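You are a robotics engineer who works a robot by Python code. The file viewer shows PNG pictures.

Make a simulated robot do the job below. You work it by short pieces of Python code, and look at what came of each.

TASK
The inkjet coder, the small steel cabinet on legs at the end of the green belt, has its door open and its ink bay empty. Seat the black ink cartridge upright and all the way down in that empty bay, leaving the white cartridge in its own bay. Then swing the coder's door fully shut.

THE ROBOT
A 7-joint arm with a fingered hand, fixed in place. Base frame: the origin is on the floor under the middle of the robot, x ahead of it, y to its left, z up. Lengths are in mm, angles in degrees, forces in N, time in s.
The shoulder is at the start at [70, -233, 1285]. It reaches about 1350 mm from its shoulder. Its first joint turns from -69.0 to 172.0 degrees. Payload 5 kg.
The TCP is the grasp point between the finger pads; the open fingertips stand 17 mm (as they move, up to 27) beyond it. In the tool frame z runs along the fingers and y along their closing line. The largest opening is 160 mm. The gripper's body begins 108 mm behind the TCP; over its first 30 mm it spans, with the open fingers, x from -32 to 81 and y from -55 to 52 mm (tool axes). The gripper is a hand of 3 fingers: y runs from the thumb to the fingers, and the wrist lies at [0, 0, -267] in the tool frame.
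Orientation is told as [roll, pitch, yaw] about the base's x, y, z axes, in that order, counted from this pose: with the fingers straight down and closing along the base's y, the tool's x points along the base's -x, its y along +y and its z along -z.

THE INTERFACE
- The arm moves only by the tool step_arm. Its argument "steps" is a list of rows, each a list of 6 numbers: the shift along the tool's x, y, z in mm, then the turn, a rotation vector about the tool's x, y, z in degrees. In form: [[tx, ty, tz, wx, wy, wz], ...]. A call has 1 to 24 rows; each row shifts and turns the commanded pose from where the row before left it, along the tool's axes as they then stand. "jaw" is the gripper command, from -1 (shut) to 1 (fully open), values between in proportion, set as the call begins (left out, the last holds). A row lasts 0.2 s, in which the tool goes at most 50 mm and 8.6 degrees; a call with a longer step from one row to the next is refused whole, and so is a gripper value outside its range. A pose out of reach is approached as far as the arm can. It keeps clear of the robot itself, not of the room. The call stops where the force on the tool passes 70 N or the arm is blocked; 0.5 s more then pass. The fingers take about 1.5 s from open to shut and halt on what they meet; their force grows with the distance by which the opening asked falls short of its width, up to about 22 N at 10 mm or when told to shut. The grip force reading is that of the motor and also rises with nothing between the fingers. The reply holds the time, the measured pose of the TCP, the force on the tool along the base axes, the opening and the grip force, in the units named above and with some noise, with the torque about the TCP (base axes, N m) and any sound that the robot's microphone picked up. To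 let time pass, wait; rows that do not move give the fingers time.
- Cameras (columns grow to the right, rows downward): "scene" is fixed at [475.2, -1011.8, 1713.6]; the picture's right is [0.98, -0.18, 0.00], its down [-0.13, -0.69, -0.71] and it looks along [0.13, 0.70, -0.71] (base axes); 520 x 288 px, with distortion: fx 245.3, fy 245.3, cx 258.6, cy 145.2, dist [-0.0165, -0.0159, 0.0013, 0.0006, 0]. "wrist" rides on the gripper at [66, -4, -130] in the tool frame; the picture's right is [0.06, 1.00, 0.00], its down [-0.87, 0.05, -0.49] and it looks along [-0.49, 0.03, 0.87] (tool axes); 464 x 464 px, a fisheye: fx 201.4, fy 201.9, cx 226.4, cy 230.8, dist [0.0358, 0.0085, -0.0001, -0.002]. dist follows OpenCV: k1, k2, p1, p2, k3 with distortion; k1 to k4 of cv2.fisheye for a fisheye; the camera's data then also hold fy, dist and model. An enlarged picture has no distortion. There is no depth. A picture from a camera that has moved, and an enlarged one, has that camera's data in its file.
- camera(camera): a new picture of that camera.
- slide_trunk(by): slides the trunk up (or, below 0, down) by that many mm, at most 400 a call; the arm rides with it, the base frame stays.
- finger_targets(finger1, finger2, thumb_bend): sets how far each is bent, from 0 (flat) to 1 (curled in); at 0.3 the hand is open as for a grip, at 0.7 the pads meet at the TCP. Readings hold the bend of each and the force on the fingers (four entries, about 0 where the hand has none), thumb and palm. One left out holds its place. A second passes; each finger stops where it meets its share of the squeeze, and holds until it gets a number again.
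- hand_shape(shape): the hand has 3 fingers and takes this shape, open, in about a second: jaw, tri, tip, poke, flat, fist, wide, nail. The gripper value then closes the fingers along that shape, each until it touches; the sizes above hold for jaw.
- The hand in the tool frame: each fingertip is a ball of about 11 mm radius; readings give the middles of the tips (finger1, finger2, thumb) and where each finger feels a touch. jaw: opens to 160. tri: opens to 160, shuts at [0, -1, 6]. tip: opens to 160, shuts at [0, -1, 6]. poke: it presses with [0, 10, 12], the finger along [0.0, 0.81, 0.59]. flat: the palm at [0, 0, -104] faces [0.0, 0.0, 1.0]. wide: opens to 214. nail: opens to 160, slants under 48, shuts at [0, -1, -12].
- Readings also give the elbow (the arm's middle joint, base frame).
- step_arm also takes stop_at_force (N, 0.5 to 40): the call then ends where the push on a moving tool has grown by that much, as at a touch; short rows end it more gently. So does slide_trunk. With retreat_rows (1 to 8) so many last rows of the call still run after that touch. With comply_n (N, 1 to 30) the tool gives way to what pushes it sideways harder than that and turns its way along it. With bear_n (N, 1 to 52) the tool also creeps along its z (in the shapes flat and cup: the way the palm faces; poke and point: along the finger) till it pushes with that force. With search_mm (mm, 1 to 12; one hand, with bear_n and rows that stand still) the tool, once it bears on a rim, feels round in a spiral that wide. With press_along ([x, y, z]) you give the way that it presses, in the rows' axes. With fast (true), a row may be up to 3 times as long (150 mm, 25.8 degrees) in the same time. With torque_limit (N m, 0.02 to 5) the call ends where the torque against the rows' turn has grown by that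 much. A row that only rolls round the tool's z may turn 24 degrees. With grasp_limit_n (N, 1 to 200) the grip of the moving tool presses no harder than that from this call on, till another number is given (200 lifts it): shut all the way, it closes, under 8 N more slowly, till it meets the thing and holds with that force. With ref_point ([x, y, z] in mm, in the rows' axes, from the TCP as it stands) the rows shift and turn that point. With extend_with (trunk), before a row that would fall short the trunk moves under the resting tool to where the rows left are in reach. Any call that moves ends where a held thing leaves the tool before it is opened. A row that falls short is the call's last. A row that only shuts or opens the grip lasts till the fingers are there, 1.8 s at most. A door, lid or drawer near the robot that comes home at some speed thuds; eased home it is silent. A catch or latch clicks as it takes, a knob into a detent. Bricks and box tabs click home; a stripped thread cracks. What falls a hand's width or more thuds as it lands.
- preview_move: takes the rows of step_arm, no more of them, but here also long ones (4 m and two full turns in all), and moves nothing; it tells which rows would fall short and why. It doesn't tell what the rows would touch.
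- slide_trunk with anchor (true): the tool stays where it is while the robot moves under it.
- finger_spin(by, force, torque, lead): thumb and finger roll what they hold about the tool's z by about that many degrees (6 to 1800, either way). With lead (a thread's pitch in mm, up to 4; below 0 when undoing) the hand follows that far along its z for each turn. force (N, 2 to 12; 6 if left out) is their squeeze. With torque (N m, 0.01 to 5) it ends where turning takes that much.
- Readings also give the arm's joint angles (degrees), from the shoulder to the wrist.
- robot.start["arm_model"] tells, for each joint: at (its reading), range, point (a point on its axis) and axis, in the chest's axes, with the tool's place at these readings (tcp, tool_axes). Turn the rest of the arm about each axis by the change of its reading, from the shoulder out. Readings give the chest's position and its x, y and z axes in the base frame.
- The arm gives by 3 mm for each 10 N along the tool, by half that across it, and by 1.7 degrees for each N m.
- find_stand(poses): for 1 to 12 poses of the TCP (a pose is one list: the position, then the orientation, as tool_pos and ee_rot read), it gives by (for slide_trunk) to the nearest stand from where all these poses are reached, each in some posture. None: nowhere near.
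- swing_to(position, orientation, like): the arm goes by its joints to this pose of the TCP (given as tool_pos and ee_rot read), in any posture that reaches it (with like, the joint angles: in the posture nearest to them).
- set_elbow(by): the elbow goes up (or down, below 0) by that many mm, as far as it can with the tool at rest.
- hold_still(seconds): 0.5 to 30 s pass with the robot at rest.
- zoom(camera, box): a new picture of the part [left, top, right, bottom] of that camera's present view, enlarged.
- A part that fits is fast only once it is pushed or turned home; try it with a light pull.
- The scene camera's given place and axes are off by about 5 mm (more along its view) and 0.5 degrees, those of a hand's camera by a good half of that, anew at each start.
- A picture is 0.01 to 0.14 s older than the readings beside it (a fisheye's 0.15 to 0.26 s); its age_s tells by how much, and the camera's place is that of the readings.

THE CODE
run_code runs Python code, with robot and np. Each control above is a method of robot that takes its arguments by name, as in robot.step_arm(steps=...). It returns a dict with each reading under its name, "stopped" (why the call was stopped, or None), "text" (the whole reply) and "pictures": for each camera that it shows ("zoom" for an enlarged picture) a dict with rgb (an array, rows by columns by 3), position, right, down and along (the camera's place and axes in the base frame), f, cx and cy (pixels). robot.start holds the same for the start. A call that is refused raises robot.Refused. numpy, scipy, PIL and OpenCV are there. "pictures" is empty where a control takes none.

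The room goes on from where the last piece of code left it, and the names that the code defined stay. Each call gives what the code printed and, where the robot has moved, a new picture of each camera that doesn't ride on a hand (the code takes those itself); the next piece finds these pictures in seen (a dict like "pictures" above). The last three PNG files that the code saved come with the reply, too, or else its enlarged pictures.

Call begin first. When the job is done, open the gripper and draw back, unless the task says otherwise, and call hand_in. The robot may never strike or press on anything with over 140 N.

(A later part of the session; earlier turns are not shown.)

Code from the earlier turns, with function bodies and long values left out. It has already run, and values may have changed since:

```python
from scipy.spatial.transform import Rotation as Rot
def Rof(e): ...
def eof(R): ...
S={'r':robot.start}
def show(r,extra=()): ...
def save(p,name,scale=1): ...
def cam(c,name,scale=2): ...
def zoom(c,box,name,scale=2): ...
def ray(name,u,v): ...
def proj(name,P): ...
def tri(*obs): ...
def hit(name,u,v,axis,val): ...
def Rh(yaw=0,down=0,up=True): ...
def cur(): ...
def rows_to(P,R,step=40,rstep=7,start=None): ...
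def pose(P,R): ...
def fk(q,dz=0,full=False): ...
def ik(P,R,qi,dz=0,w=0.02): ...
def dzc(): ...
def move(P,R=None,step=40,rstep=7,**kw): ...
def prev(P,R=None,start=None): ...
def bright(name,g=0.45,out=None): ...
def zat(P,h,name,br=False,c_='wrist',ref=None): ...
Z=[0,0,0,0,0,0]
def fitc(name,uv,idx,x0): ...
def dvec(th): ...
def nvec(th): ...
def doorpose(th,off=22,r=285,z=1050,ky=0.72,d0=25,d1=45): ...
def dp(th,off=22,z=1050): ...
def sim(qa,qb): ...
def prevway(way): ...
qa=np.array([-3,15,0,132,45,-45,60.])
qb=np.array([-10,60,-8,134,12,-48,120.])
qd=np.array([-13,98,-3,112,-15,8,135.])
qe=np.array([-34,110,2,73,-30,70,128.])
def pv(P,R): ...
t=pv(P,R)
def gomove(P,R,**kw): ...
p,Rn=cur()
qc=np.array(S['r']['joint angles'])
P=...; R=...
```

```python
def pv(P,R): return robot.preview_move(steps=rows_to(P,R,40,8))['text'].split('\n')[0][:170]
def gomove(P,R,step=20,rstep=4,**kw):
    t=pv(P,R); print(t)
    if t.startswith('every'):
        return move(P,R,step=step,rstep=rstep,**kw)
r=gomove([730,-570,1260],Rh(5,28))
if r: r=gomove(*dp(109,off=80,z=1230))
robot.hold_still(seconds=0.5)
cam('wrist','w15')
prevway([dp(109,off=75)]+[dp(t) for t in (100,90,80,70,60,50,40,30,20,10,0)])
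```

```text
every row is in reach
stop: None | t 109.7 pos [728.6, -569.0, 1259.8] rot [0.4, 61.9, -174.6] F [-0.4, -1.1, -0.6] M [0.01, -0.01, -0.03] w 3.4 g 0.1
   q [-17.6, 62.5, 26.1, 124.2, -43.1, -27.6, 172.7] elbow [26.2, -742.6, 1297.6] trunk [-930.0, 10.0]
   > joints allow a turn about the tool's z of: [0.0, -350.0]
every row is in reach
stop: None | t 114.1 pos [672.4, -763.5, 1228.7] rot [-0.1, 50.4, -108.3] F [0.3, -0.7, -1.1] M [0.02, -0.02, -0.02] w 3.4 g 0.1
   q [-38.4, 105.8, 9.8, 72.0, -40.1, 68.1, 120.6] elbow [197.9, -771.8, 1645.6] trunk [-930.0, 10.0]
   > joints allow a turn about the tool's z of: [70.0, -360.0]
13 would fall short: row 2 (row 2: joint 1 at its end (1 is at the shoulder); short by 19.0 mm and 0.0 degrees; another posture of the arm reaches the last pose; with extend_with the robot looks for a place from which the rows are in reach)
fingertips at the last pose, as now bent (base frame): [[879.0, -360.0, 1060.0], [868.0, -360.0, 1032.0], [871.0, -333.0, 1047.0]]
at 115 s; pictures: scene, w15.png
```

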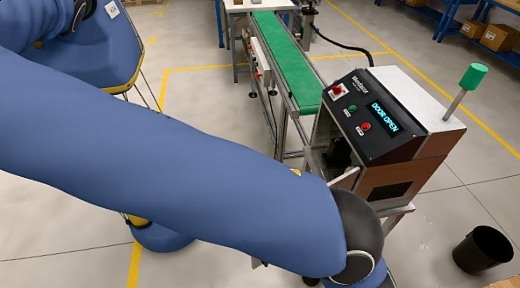

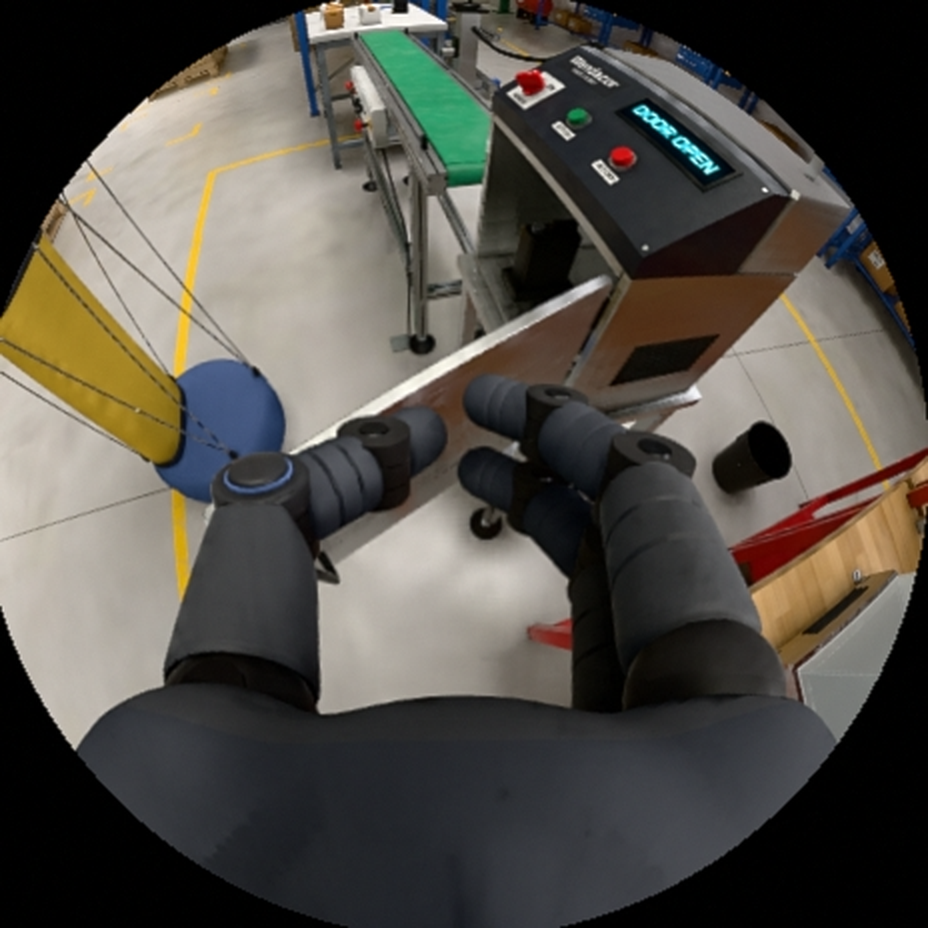

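```python
show(robot.slide_trunk(by=-110,stop_at_force=8))
def prevway(way,step=150,rstep=30):
    st=cur(); rows=[]
    for P,R in way:
        rr=rows_to(P,R,step,rstep,start=st); rows+=rr; st=(np.array(P,float),R)
    t=robot.preview_move(steps=rows)['text']; print(len(rows),t); return t
prevway([dp(109,off=75,z=1055)]+[dp(t,z=1055) for t in (109,100,90,80,70,60,50,40,30,20,10,0)])
cam('wrist','w16')
```

```text
stop: None | t 122.1 pos [672.8, -763.4, 1118.8] rot [-0.1, 50.3, -108.4] F [-0.3, 0.6, 1.0] M [-0.01, 0.01, -0.04] w 3.4 g 0.1
   q [-38.4, 105.9, 9.7, 71.9, -40.1, 68.3, 120.7] elbow [196.8, -770.6, 1534.4] trunk [-820.0, 120.0]
13 every row is in reach
fingertips at the last pose, as now bent (base frame): [[878.0, -360.0, 1066.0], [867.0, -360.0, 1038.0], [871.0, -333.0, 1053.0]]
at 122 s; pictures: scene, w16.png
```

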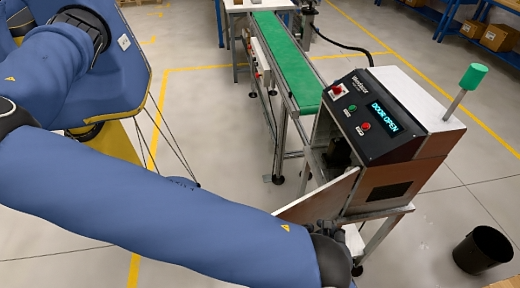

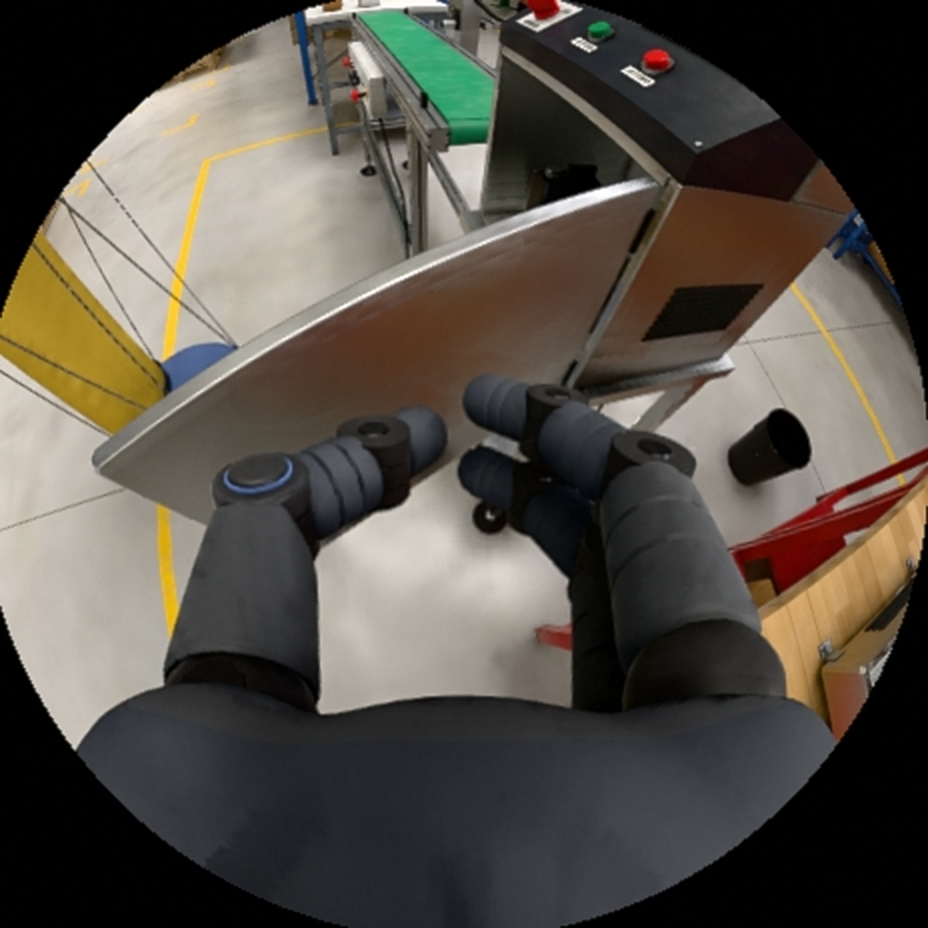

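```python
def follow(way,step=12,rstep=3,**kw):
    st=cur(); rows=[]
    for P,R in way:
        rows+=rows_to(P,R,step,rstep,start=st); st=(np.array(P,float),R)
    assert len(rows)<=24,len(rows)
    r=robot.step_arm(steps=rows,**kw); show(r,('finger forces',)); return r
r=follow([dp(109,off=72,z=1050)],stop_at_force=6)
if not r['stopped']:
    r=follow([dp(109,off=22,z=1050)]+[dp(t) for t in np.arange(106.5,84,-2.5)],stop_at_force=12)
robot.hold_still(seconds=0.5)
cam('wrist','w17')
```

```text
stop: None | t 125.4 pos [670.6, -752.9, 1050.3] rot [-0.2, 50.0, -108.3] F [0.1, -0.8, -0.2] M [-0.02, 0.0, -0.03] w 3.4 g 0.0
   q [-49.0, 104.6, 15.5, 72.2, -33.0, 65.6, 123.2] elbow [210.9, -773.8, 1502.0] trunk [-820.0, 120.0]
   finger forces [0.0, 0.0, 0.0, 0.0, 0.0, 0.0]
   > joints allow a turn about the tool's z of: [60.0, -360.0]
stop: None | t 131.8 pos [630.1, -608.3, 1049.2] rot [0.5, 53.9, -122.2] F [0.1, -0.6, 0.0] M [0.0, 0.0, -0.04] w 3.3 g 0.1
   q [-28.3, 74.7, 27.2, 99.2, -57.9, 30.0, 129.5] elbow [36.0, -777.6, 1297.5] trunk [-820.0, 120.0]
   finger forces [0.0, 0.0, 0.1, 0.0, 0.1, 0.0]
   > joints allow a turn about the tool's z of: [50.0, -300.0]
at 132 s; pictures: scene, w17.png
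```

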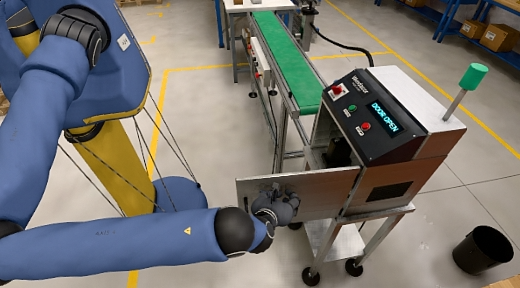

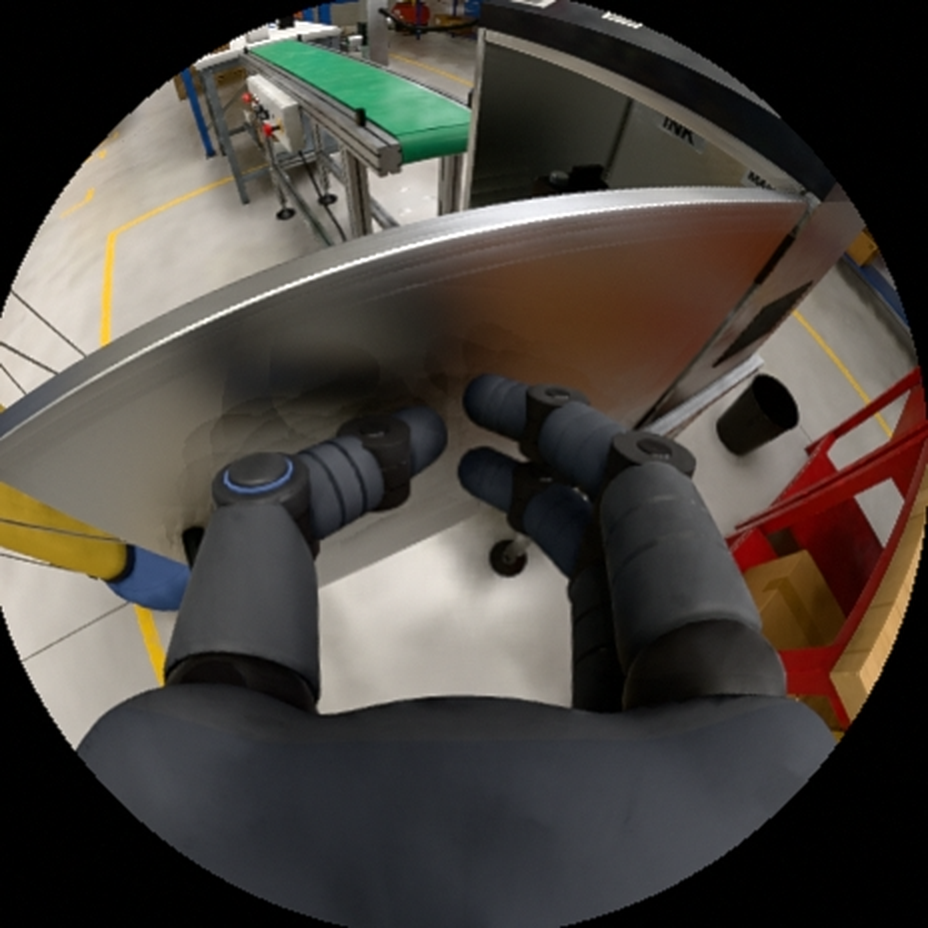

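```python
r=follow([dp(t) for t in np.arange(84,47,-2.5)],step=14,stop_at_force=12)
if not r['stopped']:
    r=follow([dp(t) for t in np.arange(46.5,13,-2.5)],step=14,stop_at_force=12)
robot.hold_still(seconds=0.5)
cam('wrist','w18')
zoom('scene',[260,80,420,230],'s18')
```

```text
stop: None | t 140.3 pos [684.3, -452.5, 1048.0] rot [0.6, 59.4, -147.0] F [-1.1, -0.4, 0.8] M [0.01, 0.01, 0.03] w 3.3 g 0.1
   q [-18.8, 59.7, 18.6, 121.7, -44.3, -7.0, 153.6] elbow [15.9, -725.6, 1159.9] trunk [-820.0, 120.0]
   finger forces [0.0, 0.0, 0.1, 0.0, 0.3, 0.1]
   > touch: [-, -, [7.0, -15.0, 19.7]]
   > joints allow a turn about the tool's z of: [20.0, -330.0]
stop: None | t 146.9 pos [803.6, -359.3, 1050.3] rot [-1.0, 65.5, -172.1] F [0.0, -0.3, -0.5] M [-0.01, 0.02, -0.01] w 3.1 g 0.0
   q [2.5, 42.2, -3.5, 122.9, -29.3, -43.8, 149.6] elbow [125.8, -608.3, 1016.2] trunk [-820.0, 120.0]
   finger forces [0.0, 0.1, 0.0, 0.0, 0.0, 0.0]
   > joints allow a turn about the tool's z of: [40.0, -340.0]
at 147 s; pictures: scene, w18.png, s18.png
```

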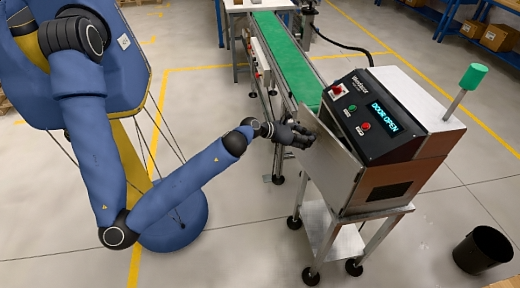

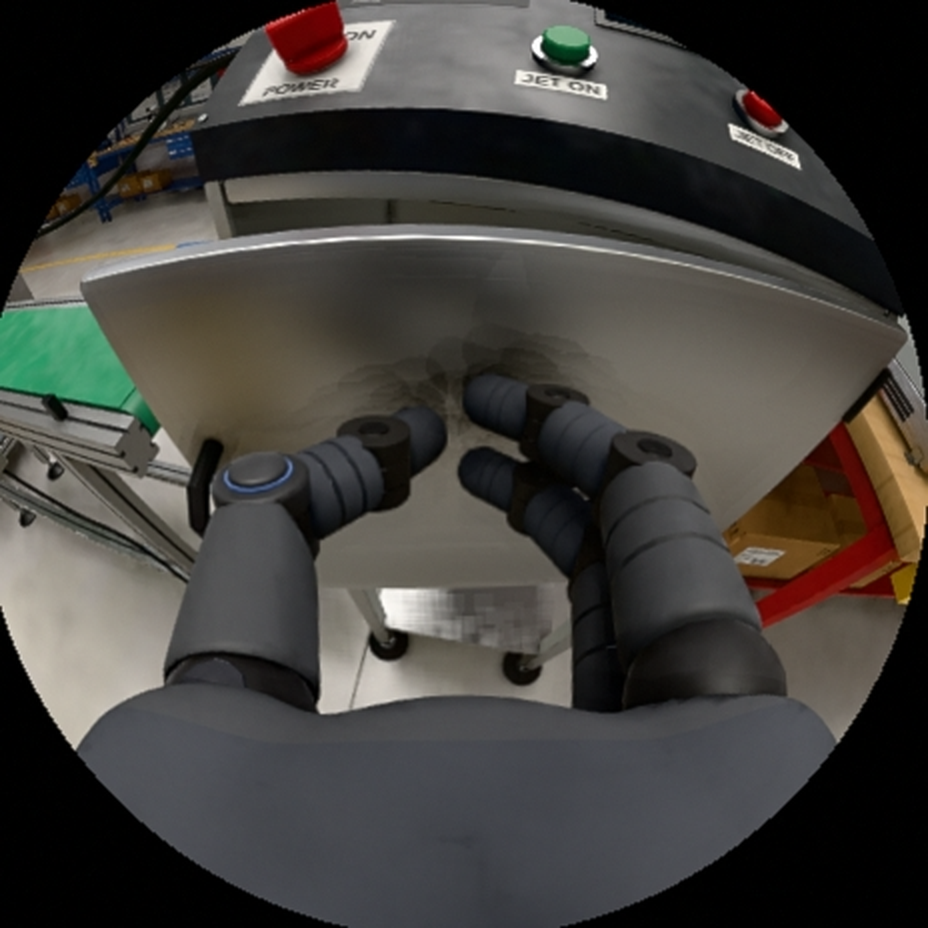

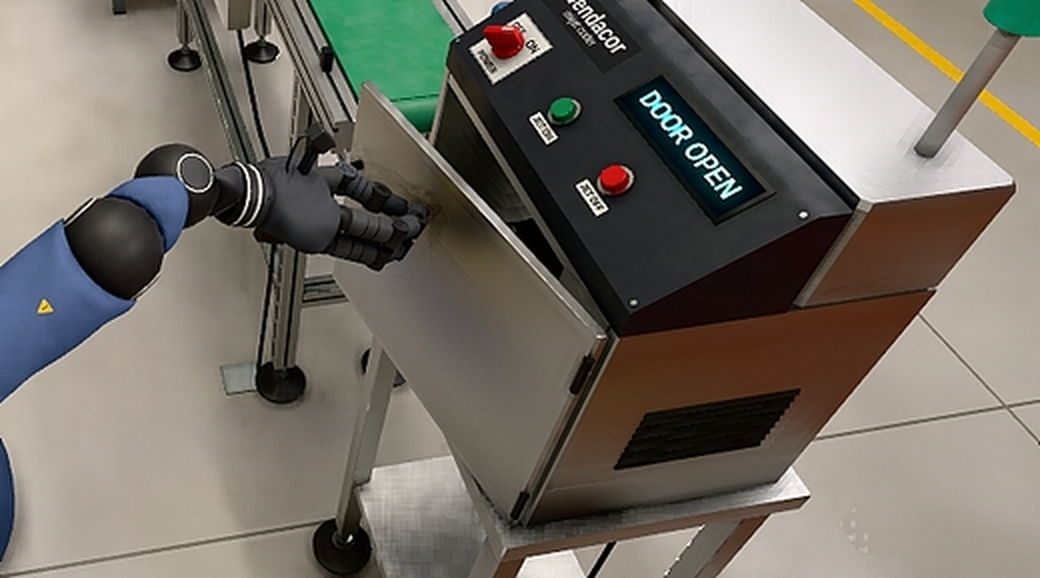

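```python
r=follow([dp(t) for t in np.arange(13,3.5,-1)],step=8,stop_at_force=10)
if not r['stopped']:
    r=follow([dp(t) for t in np.arange(3.5,-4.1,-0.4)],step=5,stop_at_force=10)
show(robot.hold_still(seconds=0.6))
cam('wrist','w19')
zoom('scene',[260,80,420,230],'s19')
```

```text
stop: None | t 150.0 pos [848.3, -349.2, 1051.5] rot [0.7, 67.5, -176.2] F [-0.1, -0.4, 0.2] M [-0.02, -0.01, 0.02] w 3.1 g 0.1
   q [6.6, 36.3, -7.9, 119.5, -18.0, -49.8, 138.6] elbow [158.5, -560.4, 981.5] trunk [-820.0, 120.0]
   finger forces [0.1, 0.0, 0.0, 0.1, 0.1, 0.0]
   > joints allow a turn about the tool's z of: [60.0, -340.0]
   > heard: click
stop: stopped in row 10: the force on the tool changed by as much as was asked; the commanded pose now lies on the row's line, as far along as the tool got | t 152.4 pos [858.3, -349.2, 1049.9] rot [-1.6, 68.0, 178.3] F [-5.8, -0.6, -0.4] M [0.03, -0.08, -0.05] w 3.1 g 0.0
   q [7.5, 34.6, -9.7, 118.7, -11.8, -52.2, 134.9] elbow [167.8, -547.1, 974.6] trunk [-820.0, 120.0]
   finger forces [5.2, 0.0, 0.1, 0.0, 0.0, 0.0]
   > touch: [[21.0, 10.4, 18.3], -, -]
   > joints allow a turn about the tool's z of: [70.0, -340.0]
   > stopped in row 10: the force on the tool changed by as much as was asked; the commanded pose now lies on the row's line, as far along as the tool got
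stop: None | t 153.0 pos [857.6, -347.5, 1049.6] rot [-0.4, 68.5, 179.4] F [-5.2, -1.1, 0.1] M [0.02, -0.04, -0.07] w 2.3 g 0.0
   q [7.4, 34.5, -10.3, 118.8, -10.0, -52.2, 133.2] elbow [165.1, -546.3, 974.1] trunk [-820.0, 120.0]
   > mean force: [-5.22, -0.71, -0.06]
   > touch: [[22.3, 9.4, 18.8], -, -]
at 153 s; pictures: scene, w19.png, s19.png
```

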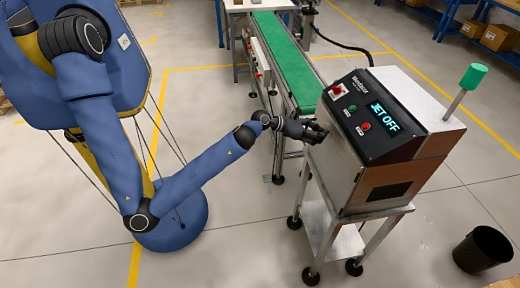

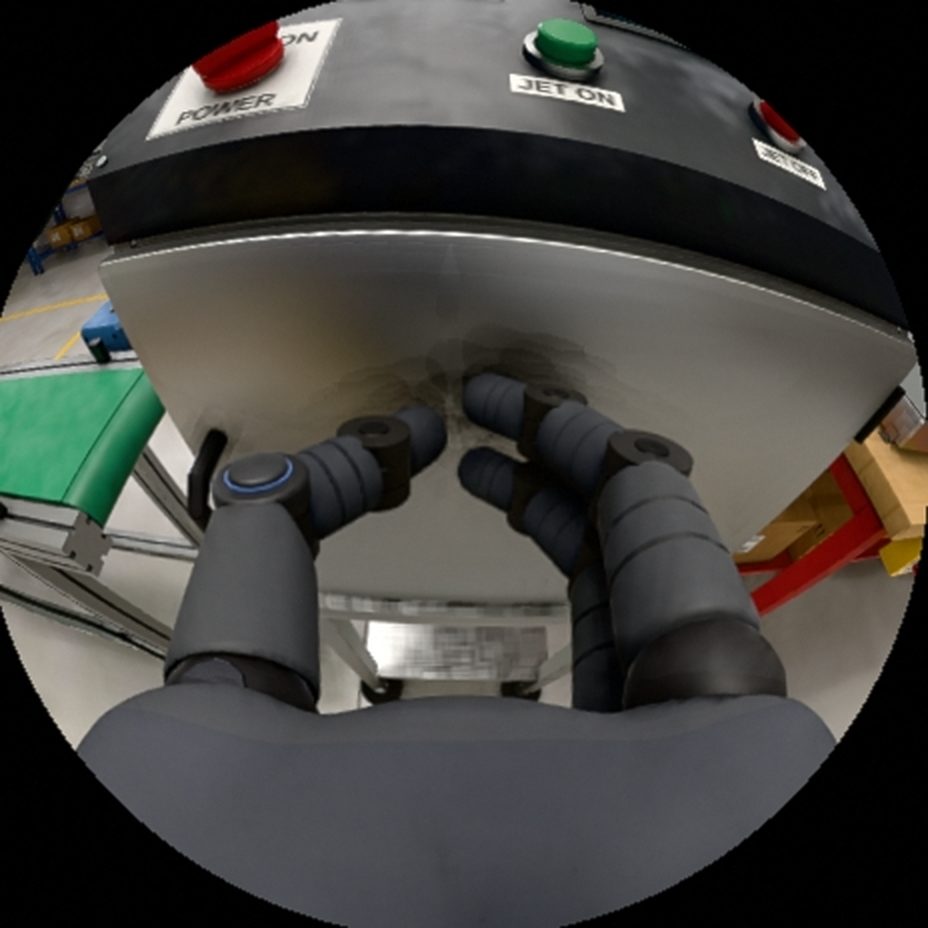

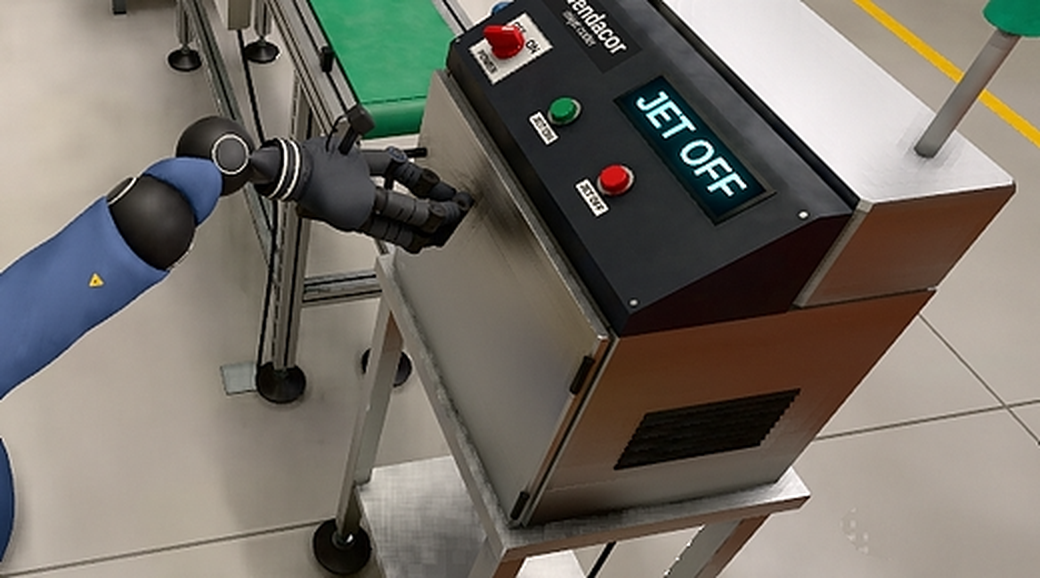

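```python
p,Rn=cur()
gomove(p+[-60,0,0],Rn,step=12)
gomove([715,-330,1040],Rh(0,18),step=20)
show(robot.step_arm(steps=[Z]*3,jaw=1))
show(robot.hold_still(seconds=3))
cam('wrist','w20'); LAST='w20'
zat([885,-210,1110],30,'w20c')
zoom('scene',[290,85,400,225],'s20')
```

```text
every row is in reach
stop: None | t 154.4 pos [799.2, -346.5, 1050.1] rot [-0.3, 68.3, 179.6] F [-0.3, -0.9, 0.9] M [-0.02, -0.04, -0.03] w 3.1 g 0.1
   q [0.8, 36.3, -8.0, 125.4, -8.7, -53.2, 133.6] elbow [116.3, -563.1, 976.5] trunk [-820.0, 120.0]
   > joints allow a turn about the tool's z of: [60.0, -330.0]
every row is in reach
stop: None | t 155.9 pos [716.8, -331.6, 1040.3] rot [-0.6, 71.6, 179.5] F [1.3, 0.1, 0.5] M [0.01, 0.0, -0.01] w 3.1 g 0.0
   q [-11.0, 33.9, -7.0, 132.6, 4.5, -48.6, 121.0] elbow [18.5, -541.4, 965.1] trunk [-820.0, 120.0]
   > joints allow a turn about the tool's z of: [60.0, -300.0]
stop: None | t 157.8 pos [716.7, -331.7, 1040.5] rot [-0.5, 71.6, 179.5] F [0.1, -0.6, -0.5] M [0.01, -0.03, 0.01] w 160.1 g 0.0
   q [-11.0, 33.9, -7.0, 132.7, 4.5, -48.6, 120.9] elbow [18.1, -539.7, 961.4] trunk [-820.0, 120.0]
   > mean force: [-0.14, -0.15, -0.18]
   > joints allow a turn about the tool's z of: [60.0, -300.0]
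stop: None | t 160.8 pos [716.7, -331.7, 1040.5] rot [-0.5, 71.6, 179.5] F [-0.4, 0.4, 0.4] M [0.03, 0.01, 0.01] w 160.1 g 0.0
   q [-11.0, 33.9, -7.0, 132.7, 4.5, -48.6, 120.9] elbow [18.1, -539.7, 961.4] trunk [-820.0, 120.0]
   > mean force: [-0.03, 0.1, 0.02]
at 161 s; pictures: scene, w20.png, w20c.png, s20.png
```

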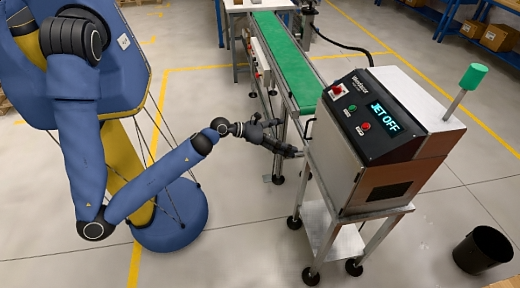

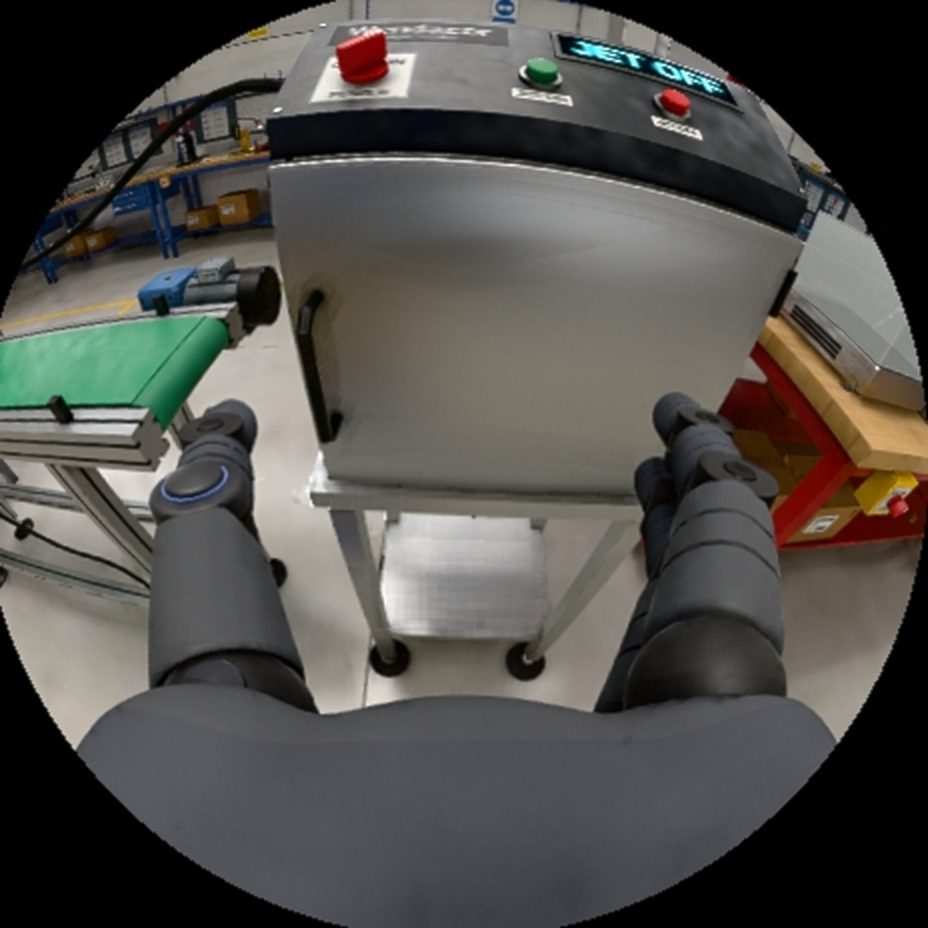

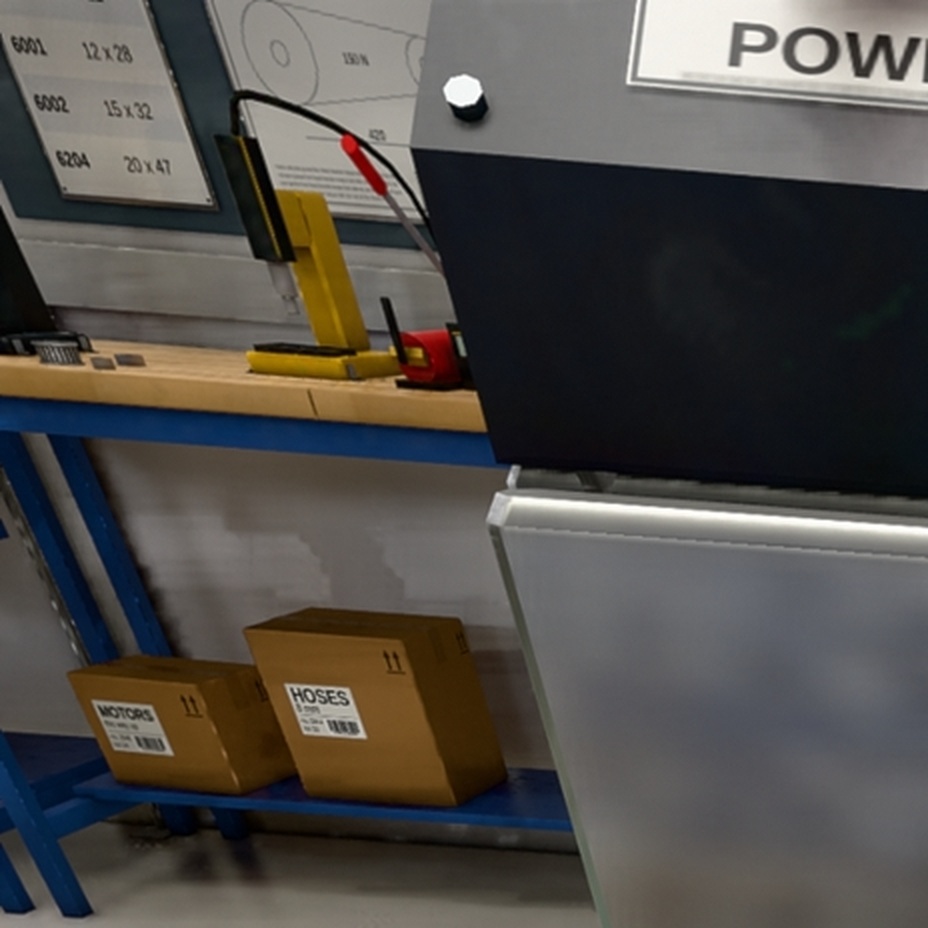

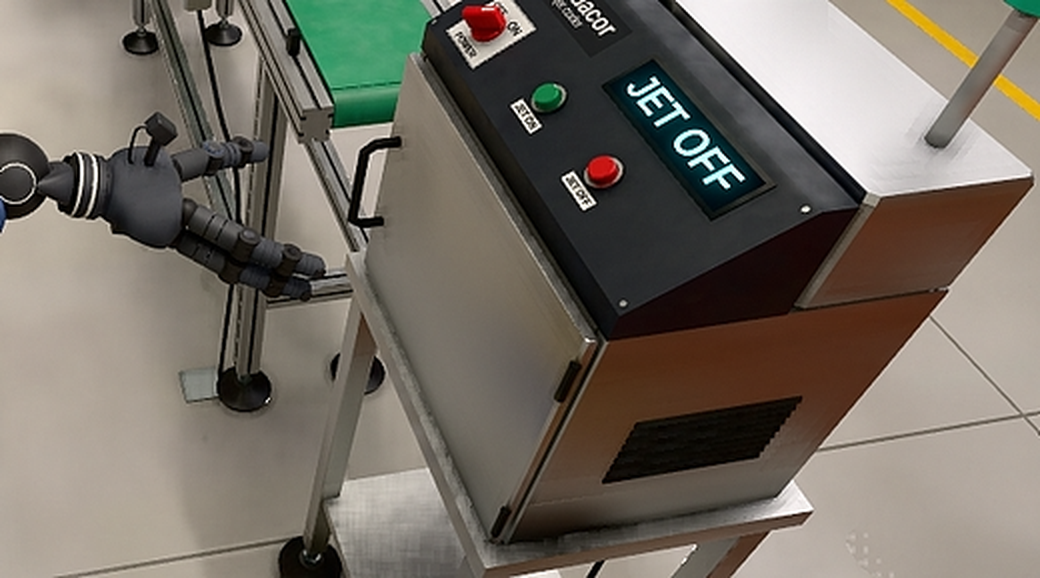

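Request:
hand_in()

```text
Handed in.
```

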